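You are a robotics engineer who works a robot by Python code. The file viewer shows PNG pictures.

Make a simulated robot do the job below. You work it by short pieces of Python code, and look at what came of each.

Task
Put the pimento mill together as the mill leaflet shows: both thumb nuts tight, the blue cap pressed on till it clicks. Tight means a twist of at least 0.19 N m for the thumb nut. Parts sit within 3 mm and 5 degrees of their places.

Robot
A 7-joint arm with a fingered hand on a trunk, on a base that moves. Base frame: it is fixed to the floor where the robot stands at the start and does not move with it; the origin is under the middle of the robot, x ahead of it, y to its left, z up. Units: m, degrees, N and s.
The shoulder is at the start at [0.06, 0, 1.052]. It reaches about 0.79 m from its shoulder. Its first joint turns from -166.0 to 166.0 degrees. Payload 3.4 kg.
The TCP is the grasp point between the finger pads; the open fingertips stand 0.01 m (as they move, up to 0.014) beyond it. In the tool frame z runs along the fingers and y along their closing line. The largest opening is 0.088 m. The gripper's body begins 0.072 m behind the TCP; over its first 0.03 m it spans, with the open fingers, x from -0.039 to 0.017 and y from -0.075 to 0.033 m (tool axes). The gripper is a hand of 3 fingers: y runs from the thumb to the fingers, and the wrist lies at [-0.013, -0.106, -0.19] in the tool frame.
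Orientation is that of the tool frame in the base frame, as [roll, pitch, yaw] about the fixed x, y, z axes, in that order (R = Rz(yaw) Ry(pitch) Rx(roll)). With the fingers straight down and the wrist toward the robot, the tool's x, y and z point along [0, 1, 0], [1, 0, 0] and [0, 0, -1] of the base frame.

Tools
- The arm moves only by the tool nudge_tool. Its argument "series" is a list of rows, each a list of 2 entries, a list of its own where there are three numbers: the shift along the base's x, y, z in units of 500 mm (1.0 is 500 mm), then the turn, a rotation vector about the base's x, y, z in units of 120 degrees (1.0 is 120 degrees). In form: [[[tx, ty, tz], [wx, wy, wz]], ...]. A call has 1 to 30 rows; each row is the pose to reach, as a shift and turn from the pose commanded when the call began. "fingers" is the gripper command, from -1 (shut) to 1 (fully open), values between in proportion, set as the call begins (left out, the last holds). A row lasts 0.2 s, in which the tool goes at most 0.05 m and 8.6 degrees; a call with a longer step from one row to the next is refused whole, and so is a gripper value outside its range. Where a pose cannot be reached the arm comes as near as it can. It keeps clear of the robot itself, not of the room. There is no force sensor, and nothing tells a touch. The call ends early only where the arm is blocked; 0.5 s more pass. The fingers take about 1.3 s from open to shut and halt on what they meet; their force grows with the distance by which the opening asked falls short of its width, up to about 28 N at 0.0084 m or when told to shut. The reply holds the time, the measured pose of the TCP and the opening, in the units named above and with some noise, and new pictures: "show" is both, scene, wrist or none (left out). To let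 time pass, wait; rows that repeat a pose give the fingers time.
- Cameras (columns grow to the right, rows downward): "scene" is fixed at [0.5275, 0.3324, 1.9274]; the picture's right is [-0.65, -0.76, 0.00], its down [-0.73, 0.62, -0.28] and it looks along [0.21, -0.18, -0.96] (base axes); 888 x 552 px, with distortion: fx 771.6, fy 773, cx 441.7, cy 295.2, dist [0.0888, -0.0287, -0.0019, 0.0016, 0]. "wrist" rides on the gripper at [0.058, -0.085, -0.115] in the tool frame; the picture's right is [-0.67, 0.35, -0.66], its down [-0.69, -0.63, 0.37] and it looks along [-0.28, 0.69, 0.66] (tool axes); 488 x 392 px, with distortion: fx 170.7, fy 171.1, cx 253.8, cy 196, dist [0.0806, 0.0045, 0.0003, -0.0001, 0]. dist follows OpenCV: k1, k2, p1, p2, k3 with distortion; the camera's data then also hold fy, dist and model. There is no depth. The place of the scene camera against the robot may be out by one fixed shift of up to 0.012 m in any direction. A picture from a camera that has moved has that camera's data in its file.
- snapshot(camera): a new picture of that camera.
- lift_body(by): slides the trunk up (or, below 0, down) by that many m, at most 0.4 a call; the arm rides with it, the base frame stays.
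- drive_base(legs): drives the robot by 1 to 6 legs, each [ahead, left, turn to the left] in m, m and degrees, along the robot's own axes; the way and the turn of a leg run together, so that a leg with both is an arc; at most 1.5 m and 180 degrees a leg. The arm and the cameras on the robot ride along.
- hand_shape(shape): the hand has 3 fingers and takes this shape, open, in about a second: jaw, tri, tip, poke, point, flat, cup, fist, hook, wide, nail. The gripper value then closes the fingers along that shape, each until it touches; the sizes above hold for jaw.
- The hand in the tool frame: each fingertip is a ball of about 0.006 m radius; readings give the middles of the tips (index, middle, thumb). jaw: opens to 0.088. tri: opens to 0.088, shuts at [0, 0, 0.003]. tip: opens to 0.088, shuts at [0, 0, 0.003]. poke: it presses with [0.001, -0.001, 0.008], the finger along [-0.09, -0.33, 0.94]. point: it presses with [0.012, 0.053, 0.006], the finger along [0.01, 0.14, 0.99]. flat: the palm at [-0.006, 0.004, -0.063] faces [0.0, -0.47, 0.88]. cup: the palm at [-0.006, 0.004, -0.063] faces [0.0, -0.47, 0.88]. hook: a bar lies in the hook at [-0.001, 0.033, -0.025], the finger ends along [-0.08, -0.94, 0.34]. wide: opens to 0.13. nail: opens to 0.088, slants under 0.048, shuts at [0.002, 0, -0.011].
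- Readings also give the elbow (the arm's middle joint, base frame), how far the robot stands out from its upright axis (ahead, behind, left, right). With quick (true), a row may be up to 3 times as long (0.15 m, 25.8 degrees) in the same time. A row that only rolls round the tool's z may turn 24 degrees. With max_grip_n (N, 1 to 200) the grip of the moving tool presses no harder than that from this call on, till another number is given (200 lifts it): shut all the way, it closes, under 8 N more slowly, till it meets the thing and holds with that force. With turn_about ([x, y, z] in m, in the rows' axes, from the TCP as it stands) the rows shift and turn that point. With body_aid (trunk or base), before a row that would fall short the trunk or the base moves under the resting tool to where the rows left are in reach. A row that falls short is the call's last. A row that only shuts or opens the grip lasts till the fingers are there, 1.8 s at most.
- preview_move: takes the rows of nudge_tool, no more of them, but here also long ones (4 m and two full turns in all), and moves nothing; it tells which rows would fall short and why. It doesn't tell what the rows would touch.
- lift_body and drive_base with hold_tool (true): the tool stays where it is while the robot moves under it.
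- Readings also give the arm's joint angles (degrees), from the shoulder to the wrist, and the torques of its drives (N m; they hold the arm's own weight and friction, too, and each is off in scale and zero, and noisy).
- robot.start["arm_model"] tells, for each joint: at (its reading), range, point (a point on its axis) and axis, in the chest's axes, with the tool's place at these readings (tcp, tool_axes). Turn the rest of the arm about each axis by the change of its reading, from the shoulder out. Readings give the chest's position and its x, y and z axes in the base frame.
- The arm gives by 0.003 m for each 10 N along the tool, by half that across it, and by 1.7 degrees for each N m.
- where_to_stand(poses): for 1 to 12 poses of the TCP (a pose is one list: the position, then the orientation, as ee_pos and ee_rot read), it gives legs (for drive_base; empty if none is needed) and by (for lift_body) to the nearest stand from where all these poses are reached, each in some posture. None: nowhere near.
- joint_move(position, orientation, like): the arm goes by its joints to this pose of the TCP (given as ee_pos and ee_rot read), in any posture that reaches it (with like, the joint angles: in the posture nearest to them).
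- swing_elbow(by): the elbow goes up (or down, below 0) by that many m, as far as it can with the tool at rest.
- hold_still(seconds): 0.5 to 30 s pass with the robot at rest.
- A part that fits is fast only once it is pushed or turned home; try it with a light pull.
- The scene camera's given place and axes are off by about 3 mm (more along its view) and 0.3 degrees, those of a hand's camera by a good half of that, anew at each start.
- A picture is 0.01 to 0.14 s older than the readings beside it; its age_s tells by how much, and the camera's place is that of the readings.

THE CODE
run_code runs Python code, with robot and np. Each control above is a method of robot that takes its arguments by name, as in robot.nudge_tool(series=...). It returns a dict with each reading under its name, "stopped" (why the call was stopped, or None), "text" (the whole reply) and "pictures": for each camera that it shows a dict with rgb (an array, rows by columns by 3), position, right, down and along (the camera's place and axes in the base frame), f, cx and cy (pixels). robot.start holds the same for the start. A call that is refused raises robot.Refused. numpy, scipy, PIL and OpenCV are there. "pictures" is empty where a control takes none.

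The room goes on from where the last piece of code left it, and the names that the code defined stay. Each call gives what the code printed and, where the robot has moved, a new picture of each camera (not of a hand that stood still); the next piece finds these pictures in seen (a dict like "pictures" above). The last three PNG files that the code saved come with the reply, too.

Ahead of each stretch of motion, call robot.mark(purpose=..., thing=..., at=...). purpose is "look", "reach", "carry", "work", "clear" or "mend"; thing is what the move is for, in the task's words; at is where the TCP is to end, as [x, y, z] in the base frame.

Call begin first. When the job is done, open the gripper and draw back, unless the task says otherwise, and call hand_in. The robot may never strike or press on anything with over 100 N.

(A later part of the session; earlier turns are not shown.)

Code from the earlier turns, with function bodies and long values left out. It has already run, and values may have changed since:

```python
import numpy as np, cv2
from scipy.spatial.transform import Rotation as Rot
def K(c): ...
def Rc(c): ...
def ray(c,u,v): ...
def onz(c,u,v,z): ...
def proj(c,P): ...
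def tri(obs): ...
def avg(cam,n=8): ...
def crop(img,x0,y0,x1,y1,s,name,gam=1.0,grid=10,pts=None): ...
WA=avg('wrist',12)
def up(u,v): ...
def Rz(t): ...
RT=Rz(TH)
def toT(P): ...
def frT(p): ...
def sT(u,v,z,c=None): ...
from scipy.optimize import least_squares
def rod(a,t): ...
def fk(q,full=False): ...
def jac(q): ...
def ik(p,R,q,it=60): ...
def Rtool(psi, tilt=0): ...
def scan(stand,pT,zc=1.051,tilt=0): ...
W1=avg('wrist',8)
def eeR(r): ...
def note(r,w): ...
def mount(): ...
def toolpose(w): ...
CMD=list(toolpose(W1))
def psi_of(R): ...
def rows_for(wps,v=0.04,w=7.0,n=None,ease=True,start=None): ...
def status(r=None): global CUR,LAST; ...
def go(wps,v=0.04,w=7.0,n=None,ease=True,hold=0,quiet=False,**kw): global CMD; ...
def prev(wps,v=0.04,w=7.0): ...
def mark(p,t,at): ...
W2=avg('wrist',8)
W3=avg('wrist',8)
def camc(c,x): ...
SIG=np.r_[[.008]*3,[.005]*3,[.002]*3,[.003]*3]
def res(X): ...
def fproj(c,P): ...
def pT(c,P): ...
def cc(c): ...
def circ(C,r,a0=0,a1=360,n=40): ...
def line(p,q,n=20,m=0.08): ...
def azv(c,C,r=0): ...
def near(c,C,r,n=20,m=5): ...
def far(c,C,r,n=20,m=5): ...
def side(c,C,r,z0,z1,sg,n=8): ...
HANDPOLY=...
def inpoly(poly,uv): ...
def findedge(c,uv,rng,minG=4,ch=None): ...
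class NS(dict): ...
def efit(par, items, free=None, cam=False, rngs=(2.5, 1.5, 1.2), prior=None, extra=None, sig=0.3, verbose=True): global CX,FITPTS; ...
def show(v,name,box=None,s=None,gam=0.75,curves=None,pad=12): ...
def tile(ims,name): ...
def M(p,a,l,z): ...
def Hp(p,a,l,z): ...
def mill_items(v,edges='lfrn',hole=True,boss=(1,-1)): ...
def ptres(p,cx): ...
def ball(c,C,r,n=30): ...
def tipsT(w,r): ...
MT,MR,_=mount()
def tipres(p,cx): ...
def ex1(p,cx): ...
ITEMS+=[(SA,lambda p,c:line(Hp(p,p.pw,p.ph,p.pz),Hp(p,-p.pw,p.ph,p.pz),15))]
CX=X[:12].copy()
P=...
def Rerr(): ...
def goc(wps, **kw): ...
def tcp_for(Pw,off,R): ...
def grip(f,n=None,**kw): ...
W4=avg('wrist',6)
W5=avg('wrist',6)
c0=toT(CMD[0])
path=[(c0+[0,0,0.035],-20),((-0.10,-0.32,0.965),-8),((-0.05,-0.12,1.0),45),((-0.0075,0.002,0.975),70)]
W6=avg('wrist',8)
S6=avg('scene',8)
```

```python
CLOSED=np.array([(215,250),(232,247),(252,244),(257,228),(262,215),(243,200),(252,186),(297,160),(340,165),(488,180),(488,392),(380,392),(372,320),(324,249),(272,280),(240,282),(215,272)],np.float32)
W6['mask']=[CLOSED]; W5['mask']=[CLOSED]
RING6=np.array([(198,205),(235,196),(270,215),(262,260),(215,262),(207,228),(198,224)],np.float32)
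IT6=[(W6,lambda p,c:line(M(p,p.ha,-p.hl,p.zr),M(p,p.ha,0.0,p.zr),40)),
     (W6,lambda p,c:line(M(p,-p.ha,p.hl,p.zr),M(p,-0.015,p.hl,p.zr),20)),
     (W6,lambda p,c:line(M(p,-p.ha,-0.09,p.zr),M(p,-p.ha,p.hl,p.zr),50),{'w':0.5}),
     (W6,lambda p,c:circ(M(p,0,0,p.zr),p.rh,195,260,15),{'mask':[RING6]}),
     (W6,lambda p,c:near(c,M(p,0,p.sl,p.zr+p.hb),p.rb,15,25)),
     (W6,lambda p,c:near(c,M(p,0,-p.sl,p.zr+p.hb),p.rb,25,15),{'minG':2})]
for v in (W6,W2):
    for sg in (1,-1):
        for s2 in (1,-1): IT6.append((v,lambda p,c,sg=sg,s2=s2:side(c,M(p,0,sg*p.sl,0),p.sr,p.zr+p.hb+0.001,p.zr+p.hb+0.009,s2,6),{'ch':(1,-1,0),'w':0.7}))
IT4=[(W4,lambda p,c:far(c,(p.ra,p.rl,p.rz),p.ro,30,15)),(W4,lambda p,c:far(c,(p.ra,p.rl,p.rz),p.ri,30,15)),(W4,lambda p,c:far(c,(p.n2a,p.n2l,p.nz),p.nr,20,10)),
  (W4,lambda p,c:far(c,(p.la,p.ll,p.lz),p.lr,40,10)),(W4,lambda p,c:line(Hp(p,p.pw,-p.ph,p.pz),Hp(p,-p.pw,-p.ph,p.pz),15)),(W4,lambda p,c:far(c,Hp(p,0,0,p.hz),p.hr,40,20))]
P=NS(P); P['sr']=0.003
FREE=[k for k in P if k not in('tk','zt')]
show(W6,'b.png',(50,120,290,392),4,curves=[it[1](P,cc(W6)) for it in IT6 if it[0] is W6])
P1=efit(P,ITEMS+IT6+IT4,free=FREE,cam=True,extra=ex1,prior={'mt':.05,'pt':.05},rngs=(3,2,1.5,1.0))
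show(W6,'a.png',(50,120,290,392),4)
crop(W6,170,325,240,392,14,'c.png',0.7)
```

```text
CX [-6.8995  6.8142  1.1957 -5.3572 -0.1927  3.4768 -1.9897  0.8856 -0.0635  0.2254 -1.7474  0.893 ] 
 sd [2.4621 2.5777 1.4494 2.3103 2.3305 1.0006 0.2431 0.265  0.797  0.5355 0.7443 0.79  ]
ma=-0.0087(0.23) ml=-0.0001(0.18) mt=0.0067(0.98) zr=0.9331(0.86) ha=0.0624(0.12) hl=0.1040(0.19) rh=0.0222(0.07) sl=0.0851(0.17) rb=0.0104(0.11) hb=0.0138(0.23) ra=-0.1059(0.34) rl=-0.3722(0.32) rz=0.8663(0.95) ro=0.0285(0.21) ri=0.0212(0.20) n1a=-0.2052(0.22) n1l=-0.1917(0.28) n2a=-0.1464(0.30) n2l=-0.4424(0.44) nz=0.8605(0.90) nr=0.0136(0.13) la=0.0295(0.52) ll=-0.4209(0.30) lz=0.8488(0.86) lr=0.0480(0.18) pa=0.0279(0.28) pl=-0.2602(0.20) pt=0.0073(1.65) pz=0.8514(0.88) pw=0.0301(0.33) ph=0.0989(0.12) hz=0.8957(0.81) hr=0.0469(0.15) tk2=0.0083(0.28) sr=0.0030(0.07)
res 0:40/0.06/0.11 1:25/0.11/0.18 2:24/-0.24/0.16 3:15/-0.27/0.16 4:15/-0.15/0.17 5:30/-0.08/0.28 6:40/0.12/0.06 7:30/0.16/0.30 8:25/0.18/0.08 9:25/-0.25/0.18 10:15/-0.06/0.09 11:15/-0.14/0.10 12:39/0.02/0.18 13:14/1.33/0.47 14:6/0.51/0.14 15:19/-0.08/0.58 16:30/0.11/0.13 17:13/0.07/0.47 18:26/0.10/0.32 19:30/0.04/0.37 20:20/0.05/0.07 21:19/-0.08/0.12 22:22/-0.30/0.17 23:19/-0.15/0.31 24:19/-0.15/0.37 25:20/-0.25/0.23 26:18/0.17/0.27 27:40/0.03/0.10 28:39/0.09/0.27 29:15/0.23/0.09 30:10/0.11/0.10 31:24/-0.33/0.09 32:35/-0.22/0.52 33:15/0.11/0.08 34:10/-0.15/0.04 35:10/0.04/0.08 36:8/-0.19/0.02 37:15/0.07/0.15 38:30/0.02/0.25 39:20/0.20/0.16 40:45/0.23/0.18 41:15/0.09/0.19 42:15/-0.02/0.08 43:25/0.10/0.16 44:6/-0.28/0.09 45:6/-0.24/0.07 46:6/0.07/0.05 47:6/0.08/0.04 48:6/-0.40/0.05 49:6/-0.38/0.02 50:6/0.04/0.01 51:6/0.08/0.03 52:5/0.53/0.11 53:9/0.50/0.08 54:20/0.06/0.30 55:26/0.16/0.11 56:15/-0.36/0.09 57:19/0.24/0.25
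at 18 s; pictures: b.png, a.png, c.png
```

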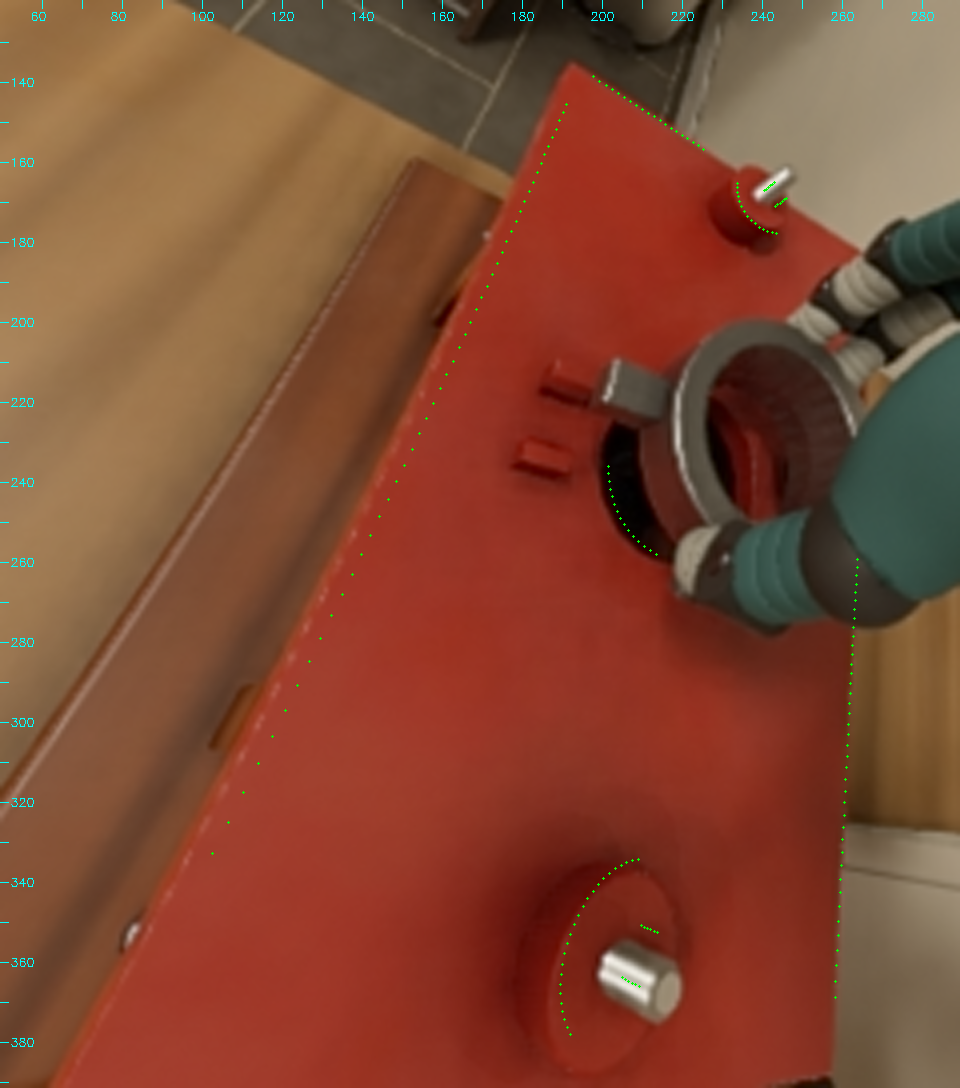

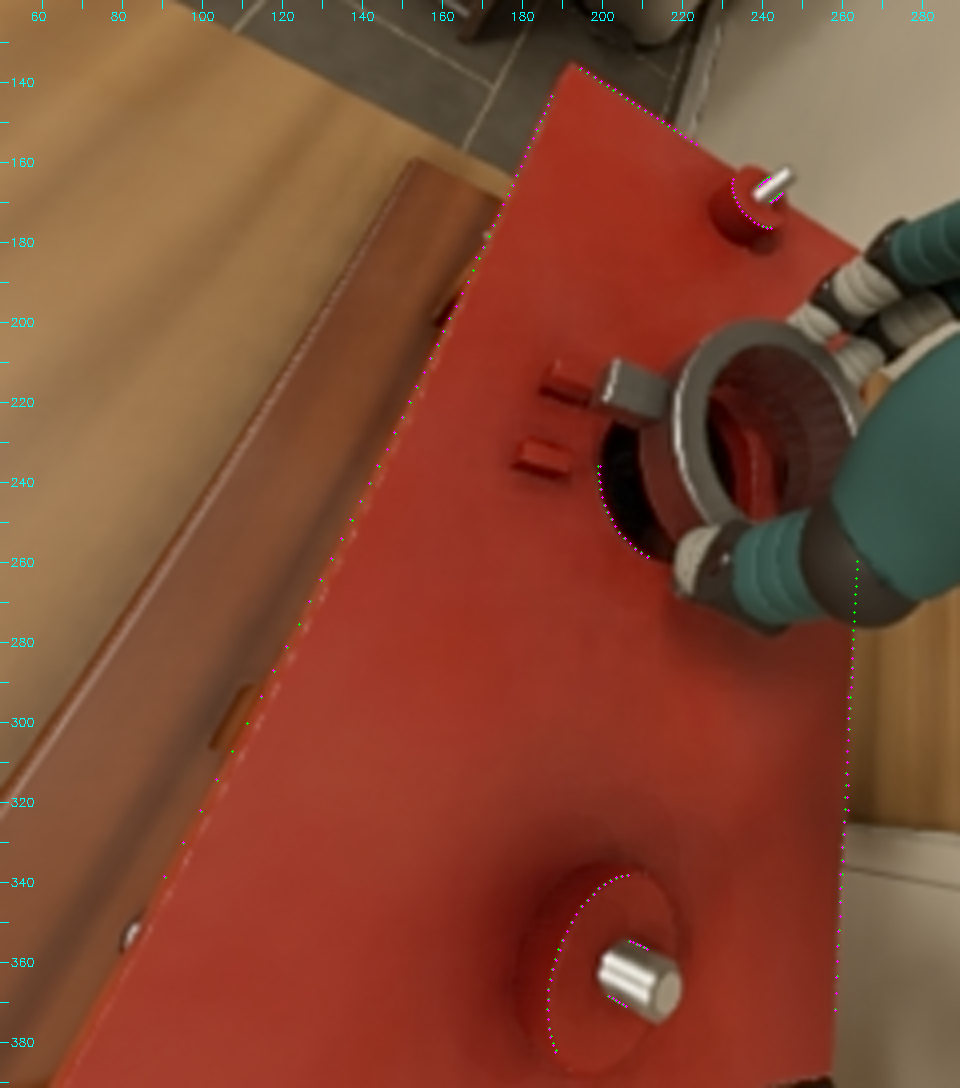

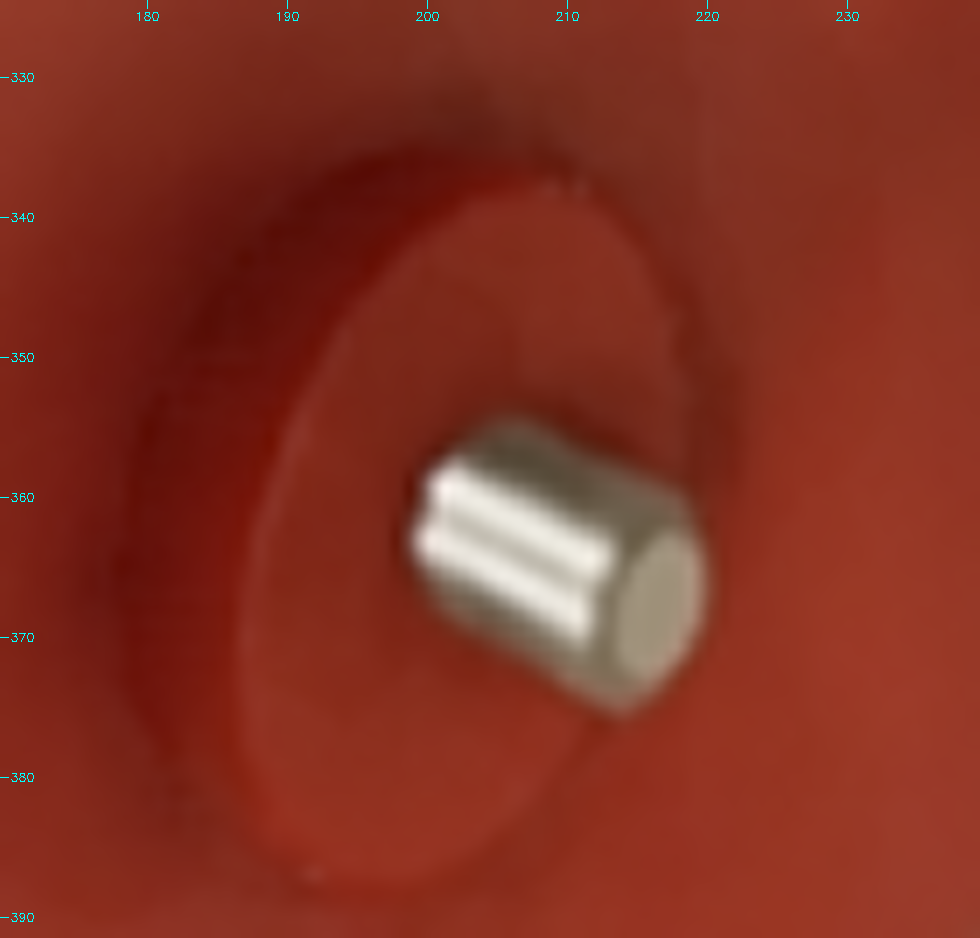

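```python
def camc(c,x,d=None):
    o=dict(c); R=Rc(c) if '_R' not in c else c['_R']; c['_R']=R
    if c['f']>500: R2=Rot.from_rotvec(x[3:6]).as_matrix()@R; pos=c['position']+x[0:3]
    else: R2=R@Rot.from_rotvec(x[9:12]).as_matrix(); pos=c['position']+R@MR.T@x[6:9]
    d=c.get('d') if d is None else d
    if d is not None:
        tp=c['position']-R@MR.T@MT; Rd=Rot.from_rotvec(d[3:6]).as_matrix()
        pos=tp+d[:3]+Rd@(pos-tp); R2=Rd@R2
    o['position']=pos; o['right'],o['down'],o['along']=R2.T; return o
def efit(par,items,free=None,cam=False,rngs=(2.5,1.5,1.2),prior=None,extra=None,sig=0.3,verbose=True,vfree=(),vs=(0.0007,0.0015)):
    global CX,FITPTS
    free=list(par if free is None else free); par=NS(par); pr0=dict(par); nf=len(free); nc=12 if cam else 0
    VS=np.r_[[vs[0]]*3,[vs[1]]*3]
    views={id(it[0]):it[0] for it in items}; views.update({id(v):v for v in vfree})
    def unpack(x):
        p=NS(par); p.update(zip(free,x[:nf])); cx=x[nf:nf+12] if cam else CX
        for i,v in enumerate(vfree): v['d']=np.array(x[nf+nc+6*i:nf+nc+6*i+6])
        return p,cx,{k:camc(v,cx) for k,v in views.items()}
    x=np.r_[[par[k] for k in free],CX if cam else [],np.concatenate([v.get('d',np.zeros(6)) for v in vfree]) if vfree else []]
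    for rng in rngs:
        p,cx,cs=unpack(x); E=[]
        for it in items:
            v,fn=it[:2]; o=it[2] if len(it)>2 else {}
            uv=pT(cs[id(v)],fn(p,cs[id(v)])); e,n,ok,G=findedge(v,uv,min(rng,o.get('rng',99)),o.get('minG',4),o.get('ch'))
            for poly in v.get('mask',[HANDPOLY] if v['f']<500 else [])+o.get('mask',[]): ok&=~inpoly(poly,uv)
            sp=np.linalg.norm(np.gradient(uv,axis=0),axis=1)
            E.append((e,n,ok,np.sqrt(np.minimum(1,sp/2.5))*o.get('w',1)))
        def rs(x,sep=False):
            p,cx,cs=unpack(x); out=[]
            for it,(e,n,ok,w) in zip(items,E):
                d=((pT(cs[id(it[0])],it[1](p,cs[id(it[0])]))-e)*n).sum(1)
                out.append(d[ok] if sep else (d*w)[ok]/sig)
            if sep: return out
            if extra: out.append(extra(p,cx))
            r=np.concatenate(out); r=np.sign(r)*np.sqrt(2*(np.sqrt(1+r*r)-1)); out=[r]
            if cam: out.append(cx/SIG)
            for v in vfree: out.append(v['d']/VS)
            out.append(np.array([(p[k]-pr0[k])/((prior or {}).get(k,0.02)) for k in free]))
            return np.concatenate(out)
        s=least_squares(rs,x,x_scale=1e-3,max_nfev=15); x=s.x
    p,cx,cs=unpack(x); sd=np.sqrt(np.diag(np.linalg.pinv(s.jac.T@s.jac)))
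    if cam: CX=np.array(cx); print('CX',np.round(CX*1000,2),'\n sd',np.round(sd[nf:nf+12]*1000,2))
    if verbose:
        print('cost %.1f'%s.cost,' '.join('%s=%.4f(%.2f)'%(k,p[k],sd[i]*1000) for i,k in enumerate(free)))
        print('res',' '.join('%d:%d/%.2f/%.2f'%(i,len(d),d.mean(),d.std()) for i,d in enumerate(rs(x,True)) if len(d)))
        for v in vfree: print('  view d (T, mm, mrad)',np.round(v['d'][:3]@RT*1000,2),np.round(v['d'][3:]@RT*1000,2))
    FITPTS=[(it[0],pT(cs[id(it[0])],it[1](p,cs[id(it[0])])),e[0][e[2]]) for it,e in zip(items,E)]
    return p
IT6[2]=(W6,lambda p,c:line(M(p,-p.ha,-0.09,p.zr-p.tk2),M(p,-p.ha,p.hl,p.zr-p.tk2),50),{'w':0.7})
IT0=[it for i,it in enumerate(ITEMS) if i!=13]
ALL=IT0+IT6+IT4
P2=efit(P1,ALL,free=FREE,cam=True,extra=ex1,prior={'mt':.05,'pt':.05},rngs=(2,1.2))
P3=efit(P2,ALL,free=FREE,cam=True,extra=ex1,prior={'mt':.05,'pt':.05},rngs=(1.5,1.0),vfree=[WA,W1,W2,W3,W4,W6])
```

```text
CX [-7.15  2.19  4.72 -1.02  0.52  5.96 -1.8   1.27 -0.22 -0.36 -2.88  0.01] 
 sd [2.12 2.03 1.2  1.81 2.02 0.82 0.21 0.22 0.61 0.47 0.64 0.68]
cost 274.3 ma=-0.0082(0.20) ml=0.0003(0.15) mt=0.0069(0.83) zr=0.9329(0.66) ha=0.0621(0.11) hl=0.1040(0.17) rh=0.0224(0.06) sl=0.0853(0.15) rb=0.0106(0.10) hb=0.0136(0.21) ra=-0.1055(0.29) rl=-0.3724(0.27) rz=0.8657(0.74) ro=0.0288(0.17) ri=0.0214(0.17) n1a=-0.2052(0.20) n1l=-0.1918(0.24) n2a=-0.1460(0.25) n2l=-0.4427(0.38) nz=0.8603(0.70) nr=0.0135(0.12) la=0.0299(0.45) ll=-0.4206(0.26) lz=0.8485(0.68) lr=0.0481(0.17) pa=0.0283(0.25) pl=-0.2599(0.17) pt=0.0085(1.53) pz=0.8510(0.70) pw=0.0300(0.30) ph=0.0991(0.11) hz=0.8955(0.63) hr=0.0469(0.13) tk2=0.0092(0.27) sr=0.0030(0.07)
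res 0:40/-0.05/0.12 1:25/0.06/0.09 2:25/-0.02/0.30 3:15/-0.16/0.20 4:15/-0.09/0.10 5:30/-0.00/0.27 6:40/0.14/0.06 7:30/0.05/0.29 8:25/0.14/0.07 9:25/-0.05/0.18 10:15/-0.01/0.10 11:15/-0.06/0.10 12:40/0.01/0.18 13:6/0.44/0.15 14:26/-0.20/0.67 15:30/0.15/0.13 16:13/0.01/0.44 17:24/0.12/0.32 18:30/-0.01/0.39 19:20/0.07/0.07 20:19/-0.03/0.13 21:21/-0.30/0.17 22:19/-0.12/0.28 23:18/-0.12/0.43 24:20/-0.28/0.27 25:19/0.09/0.34 26:40/0.03/0.11 27:37/0.09/0.24 28:15/0.16/0.08 29:10/0.13/0.10 30:24/-0.31/0.09 31:38/-0.18/0.58 32:15/0.10/0.08 33:10/-0.17/0.04 34:10/0.04/0.07 35:8/-0.20/0.02 36:15/0.03/0.15 37:30/-0.02/0.25 38:20/0.26/0.17 39:48/0.05/0.26 40:15/-0.10/0.10 41:15/0.00/0.12 42:25/0.05/0.13 43:6/0.05/0.09 44:6/0.08/0.07 45:6/0.08/0.05 46:6/0.10/0.04 47:6/-0.54/0.05 48:6/-0.55/0.01 49:6/0.11/0.01 50:6/0.12/0.04 51:5/0.45/0.12 52:9/0.32/0.07 53:20/0.01/0.27 54:26/0.16/0.10 55:15/-0.33/0.09 56:20/0.24/0.29
CX [-5.17  3.76  3.09 -1.62  0.8   3.53 -0.99  1.57 -0.64 -1.07 -0.61 -0.74] 
 sd [2.43 2.37 1.88 2.08 2.33 1.4  0.54 0.56 0.81 1.12 1.23 1.25]
cost 129.3 ma=-0.0076(0.72) ml=0.0007(0.55) mt=0.0066(1.47) zr=0.9338(0.98) ha=0.0619(0.16) hl=0.1040(0.26) rh=0.0224(0.07) sl=0.0852(0.21) rb=0.0107(0.11) hb=0.0135(0.22) ra=-0.1062(0.63) rl=-0.3701(0.69) rz=0.8690(1.03) ro=0.0285(0.18) ri=0.0214(0.17) n1a=-0.2050(0.50) n1l=-0.1905(0.54) n2a=-0.1454(0.58) n2l=-0.4405(0.85) nz=0.8628(1.03) nr=0.0135(0.12) la=0.0290(0.88) ll=-0.4192(0.76) lz=0.8508(1.05) lr=0.0479(0.20) pa=0.0287(0.75) pl=-0.2593(0.53) pt=0.0054(1.92) pz=0.8520(1.02) pw=0.0294(0.30) ph=0.0989(0.22) hz=0.8969(0.93) hr=0.0461(0.16) tk2=0.0097(0.28) sr=0.0030(0.07)
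res 0:40/-0.02/0.08 1:25/0.06/0.09 2:24/0.02/0.18 3:15/-0.06/0.12 4:15/-0.09/0.09 5:28/0.01/0.19 6:40/0.04/0.06 7:30/-0.04/0.29 8:25/0.09/0.07 9:25/-0.05/0.18 10:15/0.04/0.19 11:15/0.06/0.11 12:40/0.01/0.16 13:6/0.18/0.14 14:21/-0.14/0.47 15:30/0.09/0.15 16:15/-0.16/0.34 17:27/0.06/0.36 18:30/0.03/0.25 19:20/-0.07/0.11 20:19/0.04/0.12 21:21/-0.09/0.14 22:19/0.03/0.16 23:18/-0.03/0.23 24:20/-0.03/0.06 25:18/0.05/0.15 26:40/0.00/0.10 27:40/0.00/0.17 28:15/-0.02/0.09 29:10/0.06/0.10 30:24/0.01/0.07 31:33/0.02/0.16 32:15/0.01/0.08 33:10/-0.07/0.04 34:10/0.00/0.08 35:8/0.04/0.02 36:15/-0.07/0.15 37:30/-0.03/0.25 38:20/0.02/0.15 39:49/-0.01/0.22 40:15/-0.11/0.08 41:15/0.01/0.12 42:25/0.01/0.18 43:6/0.05/0.09 44:6/0.07/0.07 45:6/0.17/0.05 46:6/0.19/0.03 47:6/-0.17/0.05 48:6/-0.15/0.02 49:6/-0.03/0.01 50:6/-0.02/0.04 51:6/0.02/0.14 52:9/0.03/0.07 53:20/0.00/0.09 54:26/-0.01/0.11 55:15/-0.07/0.10 56:19/-0.00/0.33
  view d (T, mm, mrad) [ 0.08 -0.23 -0.03] [-0.46 -0.05 -0.58]
  view d (T, mm, mrad) [-0.3   0.07 -0.66] [ 0.83  0.3  -0.77]
  view d (T, mm, mrad) [-0.27 -0.05  0.54] [ 1.16 -0.88  1.57]
  view d (T, mm, mrad) [-0.04  0.5  -0.23] [-0.58  1.    0.18]
  view d (T, mm, mrad) [0.71 0.3  0.57] [-0.49 -0.07 -0.17]
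  view d (T, mm, mrad) [ 0.94  0.1  -0.12] [-0.34 -0.28 -0.24]
at 18 s; pictures: none, as the robot has not moved
```

```python
P=P3
def Q(p,a,l,z):
    a,l,z=np.broadcast_arrays(a,l,z); v=np.stack([a,l,z],-1)@Rot.from_rotvec([p.rx,p.ry,0]).as_matrix().T
    return v+[p.a,p.l,p.z]
def QP(p,pts): # part frame (with yaw t, tilt rx, ry) to T
    return np.asarray(pts)@Rz(p.get('t',0)).T@Rot.from_rotvec([p.get('rx',0),p.get('ry',0),0]).as_matrix().T+[p.a,p.l,p.z]
pr=NS(a=-0.0078,l=0.001,z=0.972,rx=0,ry=0,t=0.0,ro=P.ro,ri=P.ri,h=0.014,tw=0.005,tl=0.041,tz=-0.006)
S6['mask']=[np.array([(200,200),(330,200),(330,300),(292,300),(283,278),(270,278),(268,271),(250,268),(246,264),(232,267),(231,280),(200,280)])]
IR=[(W6,lambda p,c:QP(p,circ((0,0,0),p.ro,20,160,30))),(W6,lambda p,c:QP(p,circ((0,0,0),p.ri,20,250,45))),
    (S6,lambda p,c:QP(p,circ((0,0,0),p.ri,80,270,35))),(S6,lambda p,c:QP(p,circ((0,0,0),p.ro,85,140,15))),
    (W6,lambda p,c:QP(p,circ((0,0,-p.h),p.ro,195,240,15))),(S6,lambda p,c:QP(p,circ((0,0,-p.h),p.ro,200,250,15)))]
p=efit(pr,IR,free=['a','l','z','rx','ry','h'],prior={'rx':.03,'ry':.03},rngs=(2.5,1.5,1.0))
def walls(p): return [line(M(p,sa*0.031,sl_*0.009+o,p.zr+0.006),M(p,sa*0.042,sl_*0.009+o,p.zr+0.006),6,0) for sa in(-1,1) for sl_ in(-1,1) for o in(-.002,.002)]
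tab=[QP(p,line((-0.028,s*0.005,-0.007),(-0.041,s*0.005,-0.007),8,0)) for s in(-1,1)]
a1=show(W6,None,(170,190,275,275),9); a2=show(S6,None,(220,255,285,315),12); tile([a1,a2],'a.png')
a1=show(W6,None,(170,190,275,275),9,curves=tab+walls(P)); a2=show(S6,None,(220,255,285,315),12,curves=tab+walls(P)); tile([a1,a2],'b.png')
print(toT(CUR[0]))
```

```text
cost 28.2 a=-0.0041(0.17) l=0.0012(0.16) z=0.9711(0.32) rx=-0.0044(8.19) ry=0.0121(9.60) h=0.0278(0.54)
res 0:12/0.36/0.28 1:38/-0.13/0.25 2:30/-0.02/0.09 3:10/0.16/0.39 4:3/-0.04/0.30 5:11/0.14/0.47
[-0.0079  0.0013  0.9714]
at 18 s; pictures: a.png, b.png
```

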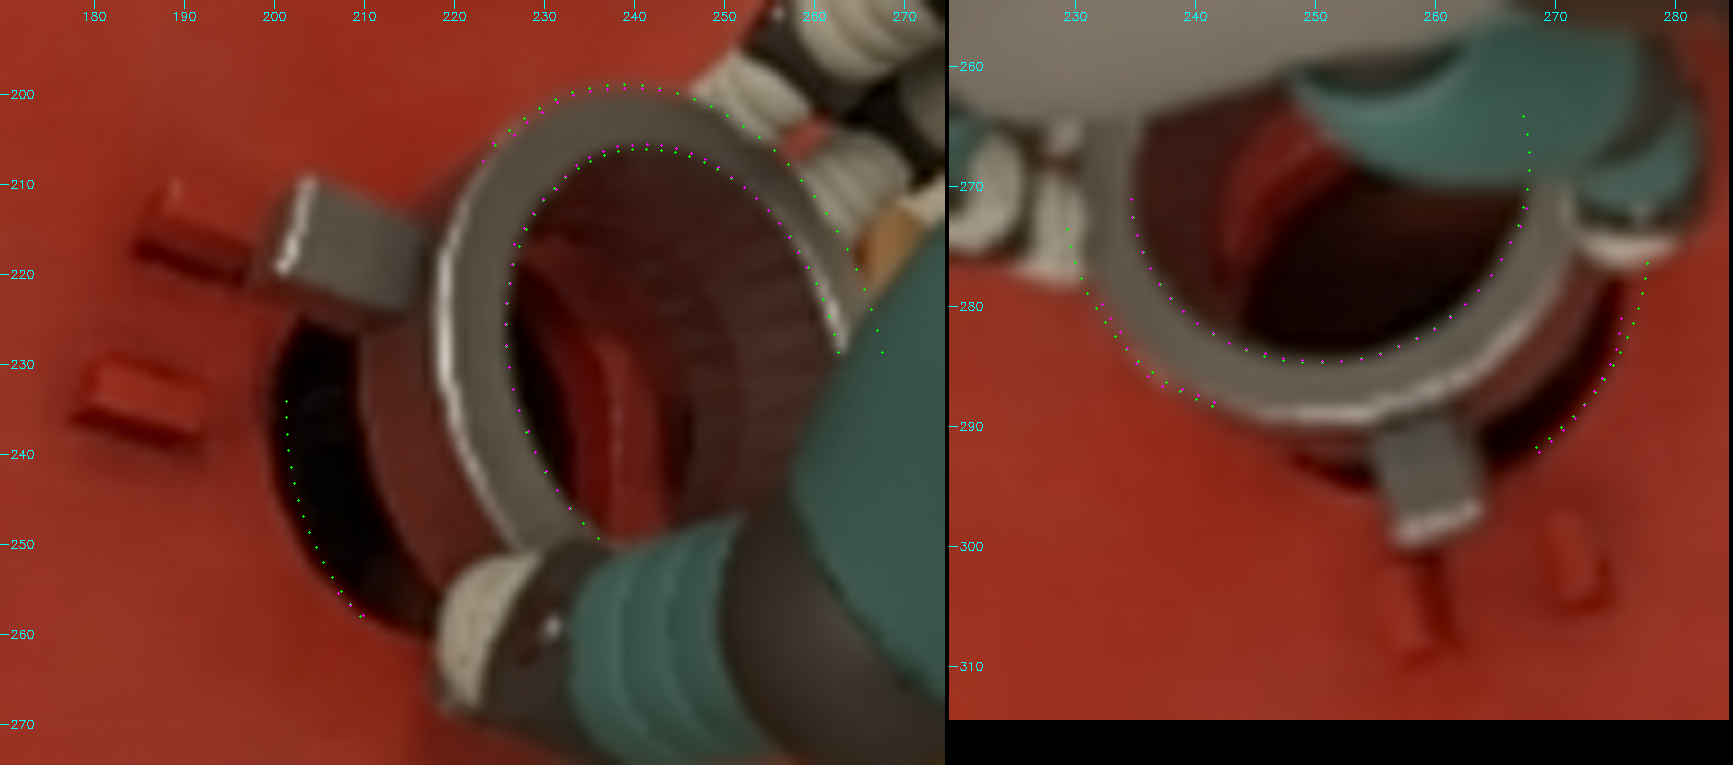

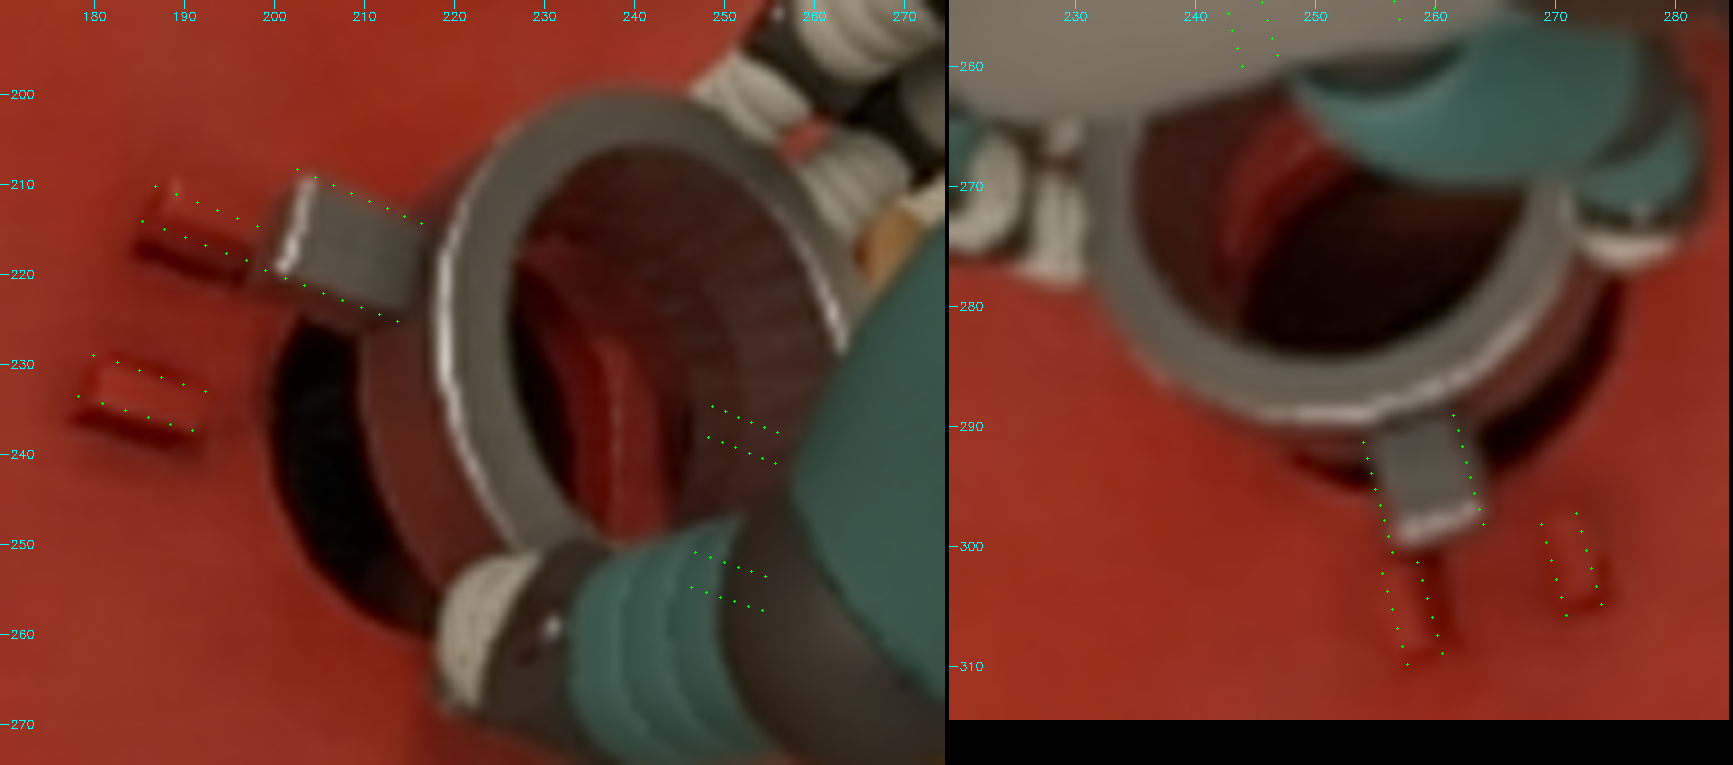

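```python
pr=NS(p); pr.update(h=0.0135,tz=-0.007,tw=0.0048,rx=0,ry=0)
IR[4]=(W6,lambda p,c:QP(p,circ((0,0,-p.h),p.ro,200,240,15)),{'rng':1.5})
IR[5]=(S6,lambda p,c:QP(p,circ((0,0,-p.h),p.ro,200,235,12)),{'rng':1.0})
IR2=IR+[(v,lambda p,c,s=s:QP(p,line((-0.030,s*p.tw,p.tz),(-0.040,s*p.tw,p.tz),8,0)),{'rng':1.2}) for v,s in((W6,1),(S6,1),(S6,-1),(W6,-1))]
p=efit(pr,IR2,free=['a','l','z','rx','ry','h','t','tz','tw','ro','ri'],prior={'rx':.03,'ry':.03,'t':.1,'h':.003,'tz':.003,'ro':.0005,'ri':.0005},rngs=(1.5,1.0))
a1=show(W6,None,(170,190,275,275),9); a2=show(S6,None,(220,255,285,315),12); tile([a1,a2],'a.png')
print('ring-mill mm',(p.a-P.ma)*1e3,(p.l-P.ml)*1e3,'bottom gap',(p.z-p.h-P.zr)*1e3,'yaw',np.degrees(p.t-P.mt))
```

```text
cost 20.7 a=-0.0044(0.24) l=0.0011(0.15) z=0.9714(0.29) rx=-0.0048(10.33) ry=0.0263(9.42) h=0.0143(0.29) t=0.0306(7.57) tz=-0.0049(0.60) tw=0.0047(0.08) ro=0.0279(0.19) ri=0.0214(0.17)
res 0:12/0.04/0.27 1:39/-0.04/0.15 2:30/0.07/0.11 3:11/-0.15/0.37 4:11/0.01/0.11 5:12/-0.03/0.09 6:8/0.01/0.13 7:8/-0.04/0.13 8:8/0.08/0.63 9:8/-0.02/0.14
ring-mill mm 3.1882400223730074 0.423210958164322 bottom gap 23.24273867470483 yaw 1.3717394027024423
at 18 s; pictures: a.png
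```

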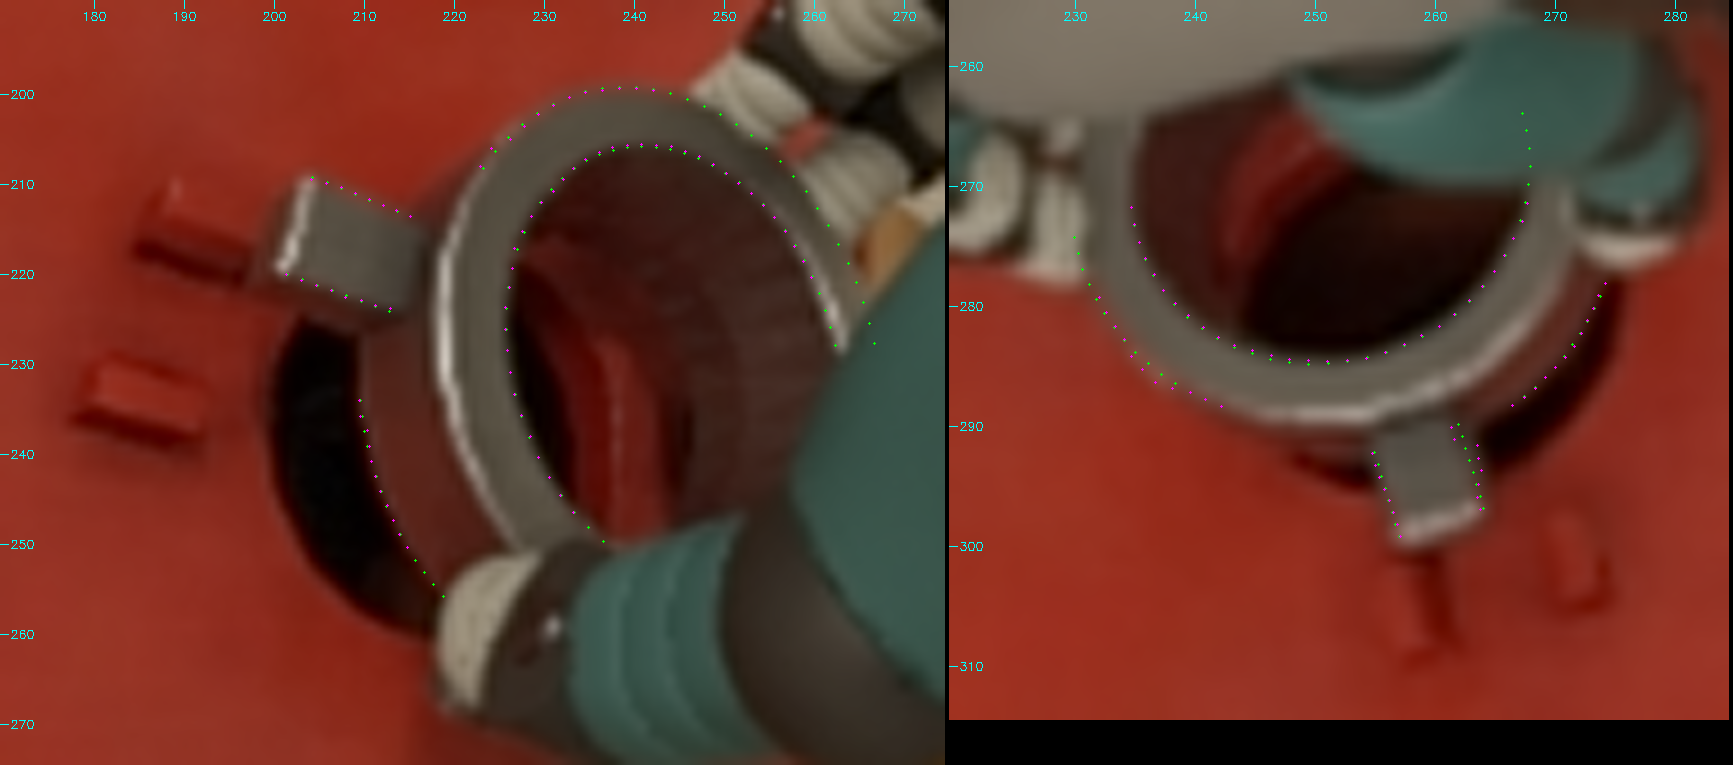

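```python
def rel(ds,dpsi=0,**kw):
    # small moves from the commanded pose; ds list of T-frame shifts
    c=toT(CMD[0]); R=CMD[1]; ds=np.atleast_2d(np.array(ds,float)); dps=np.broadcast_to(dpsi,len(ds))
    b=toT(CUR[0]); r=go([(c+d,Rz(np.radians(t))@R) for d,t in zip(ds,dps)],**kw); print('   moved(mm)',np.round((toT(CUR[0])-b)*1e3,2)); return r
r=rel([(-0.003,-0.0004,-0.008),(-0.003,-0.0004,-0.015)],-1.1,v=0.006)
def mill_fix(v,items,**kw):
    efit(P,items,free=[],vfree=[v],rngs=(2,1.0),**kw)
def remap(items,old,new): return [(new,)+tuple(it[1:]) for it in items if it[0] is old]
W7=avg('wrist',8); S7=avg('scene',8); W7['mask']=[CLOSED]; W7['d']=W6['d'].copy()
S7['mask']=[S6['mask'][0]+[3,4]]
mill_fix(W7,[it for i,it in enumerate(remap(IT6,W6,W7)) if i!=3])
d=toT(CUR[0])-toT(toolpose(W6)[0]); q=NS(p); q.update(a=p.a+d[0],l=p.l+d[1],z=p.z+d[2],t=p.t-0.019)
I7=[it for i,it in enumerate(remap(IR2,W6,W7)+remap(IR2,S6,S7))]
q=efit(q,I7,free=['a','l','z','rx','ry','t'],prior={'rx':.01,'ry':.01,'t':.1},rngs=(1.5,1.0))
a1=show(W7,None,(170,190,275,275),9); a2=show(S7,None,(220,255,285,315),12); tile([a1,a2],'a.png')
print('ring-mill mm',(q.a-P.ma)*1e3,(q.l-P.ml)*1e3,'bottom gap',(q.z-q.h-P.zr)*1e3,'yaw',np.degrees(q.t-P.mt))
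```

```text
t 19.4 stop None T [-0.0105  0.0018  0.9573] psi 69.04 zax [-0.0001  0.0025 -1.    ] err(mm) [-0.03  0.22  0.27] open 0.046
   q [-143.7, -69.1, -92.8, 86.9, -54.6, 53.8, -24.2] tau [0.01, 11.5, 7.98, -2.18, 0.32, -0.59, 0.08] tips [[0.0057, 0.0297, 0.0042], [-0.0094, 0.0296, 0.0042], [0.001, -0.0298, 0.002]] trunk [-0.525, 0.065]
   moved(mm) [ -2.67   0.49 -14.1 ]
cost 20.9 
res 0:30/-0.03/0.21 1:20/-0.04/0.19 2:40/0.03/0.29 3:15/0.02/0.17 4:23/0.01/0.14 5:6/0.14/0.23 6:6/-0.03/0.10 7:6/0.18/0.03 8:6/0.10/0.04
  view d (T, mm, mrad) [ 0.14 -0.77 -1.07] [-0.05  1.06 -1.26]
cost 18.4 a=-0.0079(0.13) l=0.0008(0.12) z=0.9563(0.26) rx=-0.0059(5.90) ry=0.0220(6.16) t=0.0148(3.73)
res 0:12/-0.12/0.21 1:38/0.01/0.15 2:11/0.01/0.12 3:8/-0.00/0.19 4:8/0.09/0.13 5:31/0.07/0.16 6:13/0.02/0.16 7:10/0.33/0.18 8:8/-0.26/0.09 9:8/0.07/0.37
ring-mill mm -0.2628959309968768 0.12560992982873315 bottom gap 8.146588909271667 yaw 0.4665641853546191
at 19 s; pictures: scene, wrist, a.png
```

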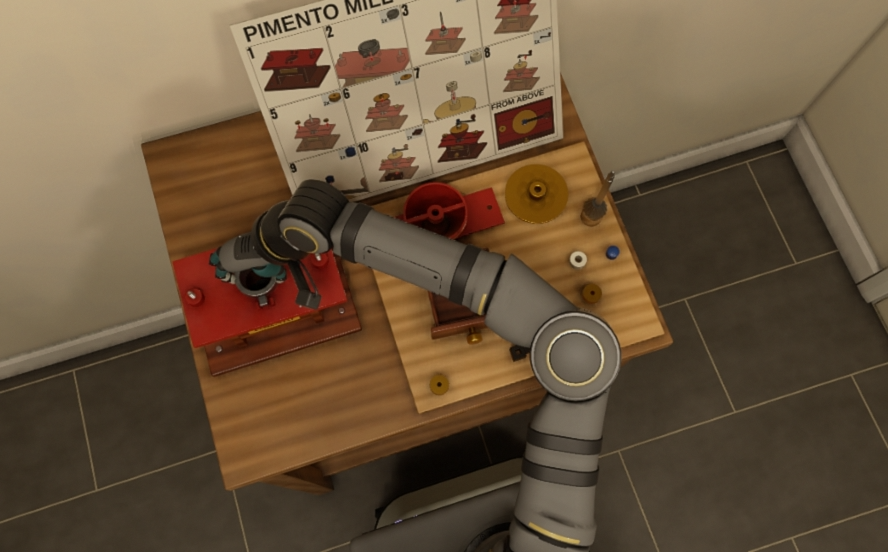

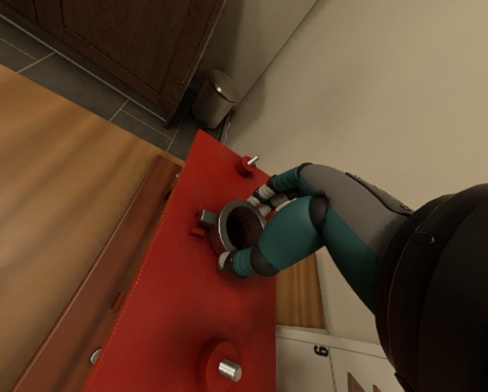

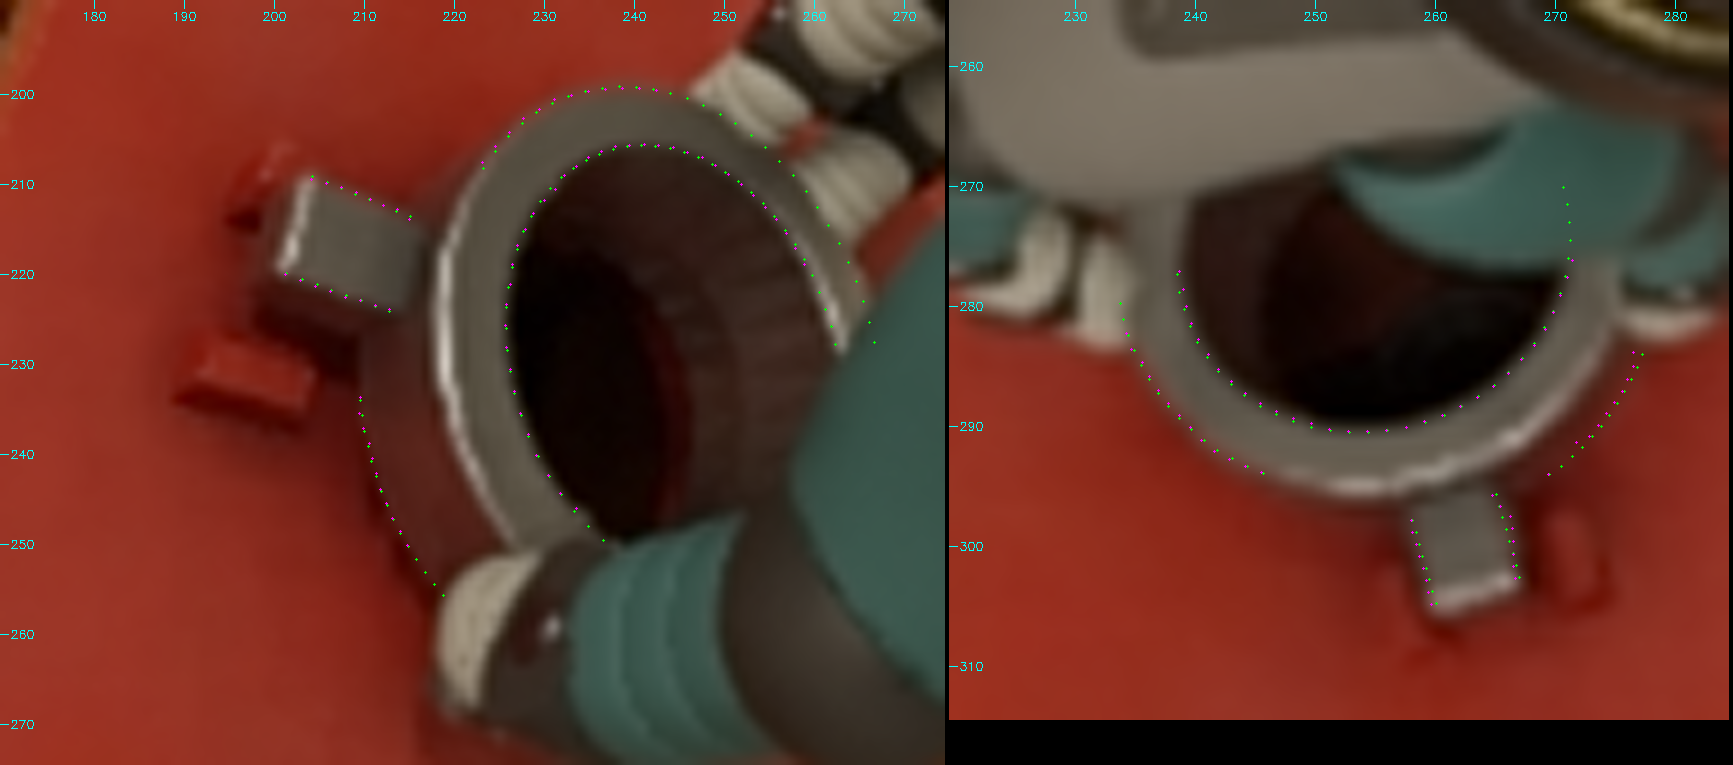

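```python
r=rel([(0.0003,-0.0001,-0.0083)],-0.3,v=0.003)
W8=avg('wrist',8); S8=avg('scene',8); W8['mask']=[CLOSED]; W8['d']=W7['d'].copy()
S8['mask']=[S6['mask'][0]+[5,7]]
mill_fix(W8,[it for i,it in enumerate(remap(IT6,W6,W8)) if i!=3])
q.update(z=q.z-0.008)
I8=[it for i,it in enumerate(remap(IR2,W6,W8)+remap(IR2,S6,S8))]
q=efit(q,I8,free=['a','l','z','rx','ry','t'],prior={'rx':.01,'ry':.01,'t':.1},rngs=(1.5,1.0))
a1=show(W8,None,(170,190,275,275),9); a2=show(S8,None,(220,255,285,315),12); tile([a1,a2],'a.png')
print('ring-mill mm',(q.a-P.ma)*1e3,(q.l-P.ml)*1e3,'bottom gap',(q.z-q.h-P.zr)*1e3,'yaw',np.degrees(q.t-P.mt))
```

```text
t 20.5 stop None T [-0.01    0.0012  0.9537] psi 68.83 zax [ 0.0019  0.0011 -1.    ] err(mm) [ 0.17 -0.25  4.96] open 0.047
   q [-143.7, -69.8, -92.6, 87.1, -55.6, 53.9, -23.9] tau [0.01, 8.11, 3.09, -1.19, -0.15, 0.45, -0.08] tips [[0.0049, 0.0298, 0.0028], [-0.0088, 0.0301, 0.0029], [-0.0009, -0.031, 0.0031]] trunk [-0.525, 0.065]
   moved(mm) [ 0.5  -0.57 -3.61]
cost 32.4 
res 0:31/-0.05/0.21 1:20/-0.12/0.24 2:45/0.10/0.41 3:15/0.09/0.11 4:23/0.05/0.19 5:6/0.21/0.27 6:6/-0.22/0.05 7:6/0.35/0.02 8:6/0.05/0.07
  view d (T, mm, mrad) [-0.4  -0.33 -0.33] [0.46 0.86 0.71]
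cost 32.7 a=-0.0051(0.17) l=0.0018(0.13) z=0.9448(0.32) rx=-0.0184(7.49) ry=0.0169(7.06) t=0.0108(4.75)
res 0:14/-0.09/0.42 1:9/0.01/0.66 2:10/0.21/0.37 3:2/-0.19/0.33 4:7/0.35/0.28 5:30/-0.02/0.16 6:11/-0.03/0.14 7:11/-0.10/0.19 8:8/-0.25/0.04 9:8/-0.15/0.10
ring-mill mm 2.5066503298310825 1.0501099031601926 bottom gap -3.3657278507011057 yaw 0.24125719336335463
at 20 s; pictures: scene, wrist, a.png
```

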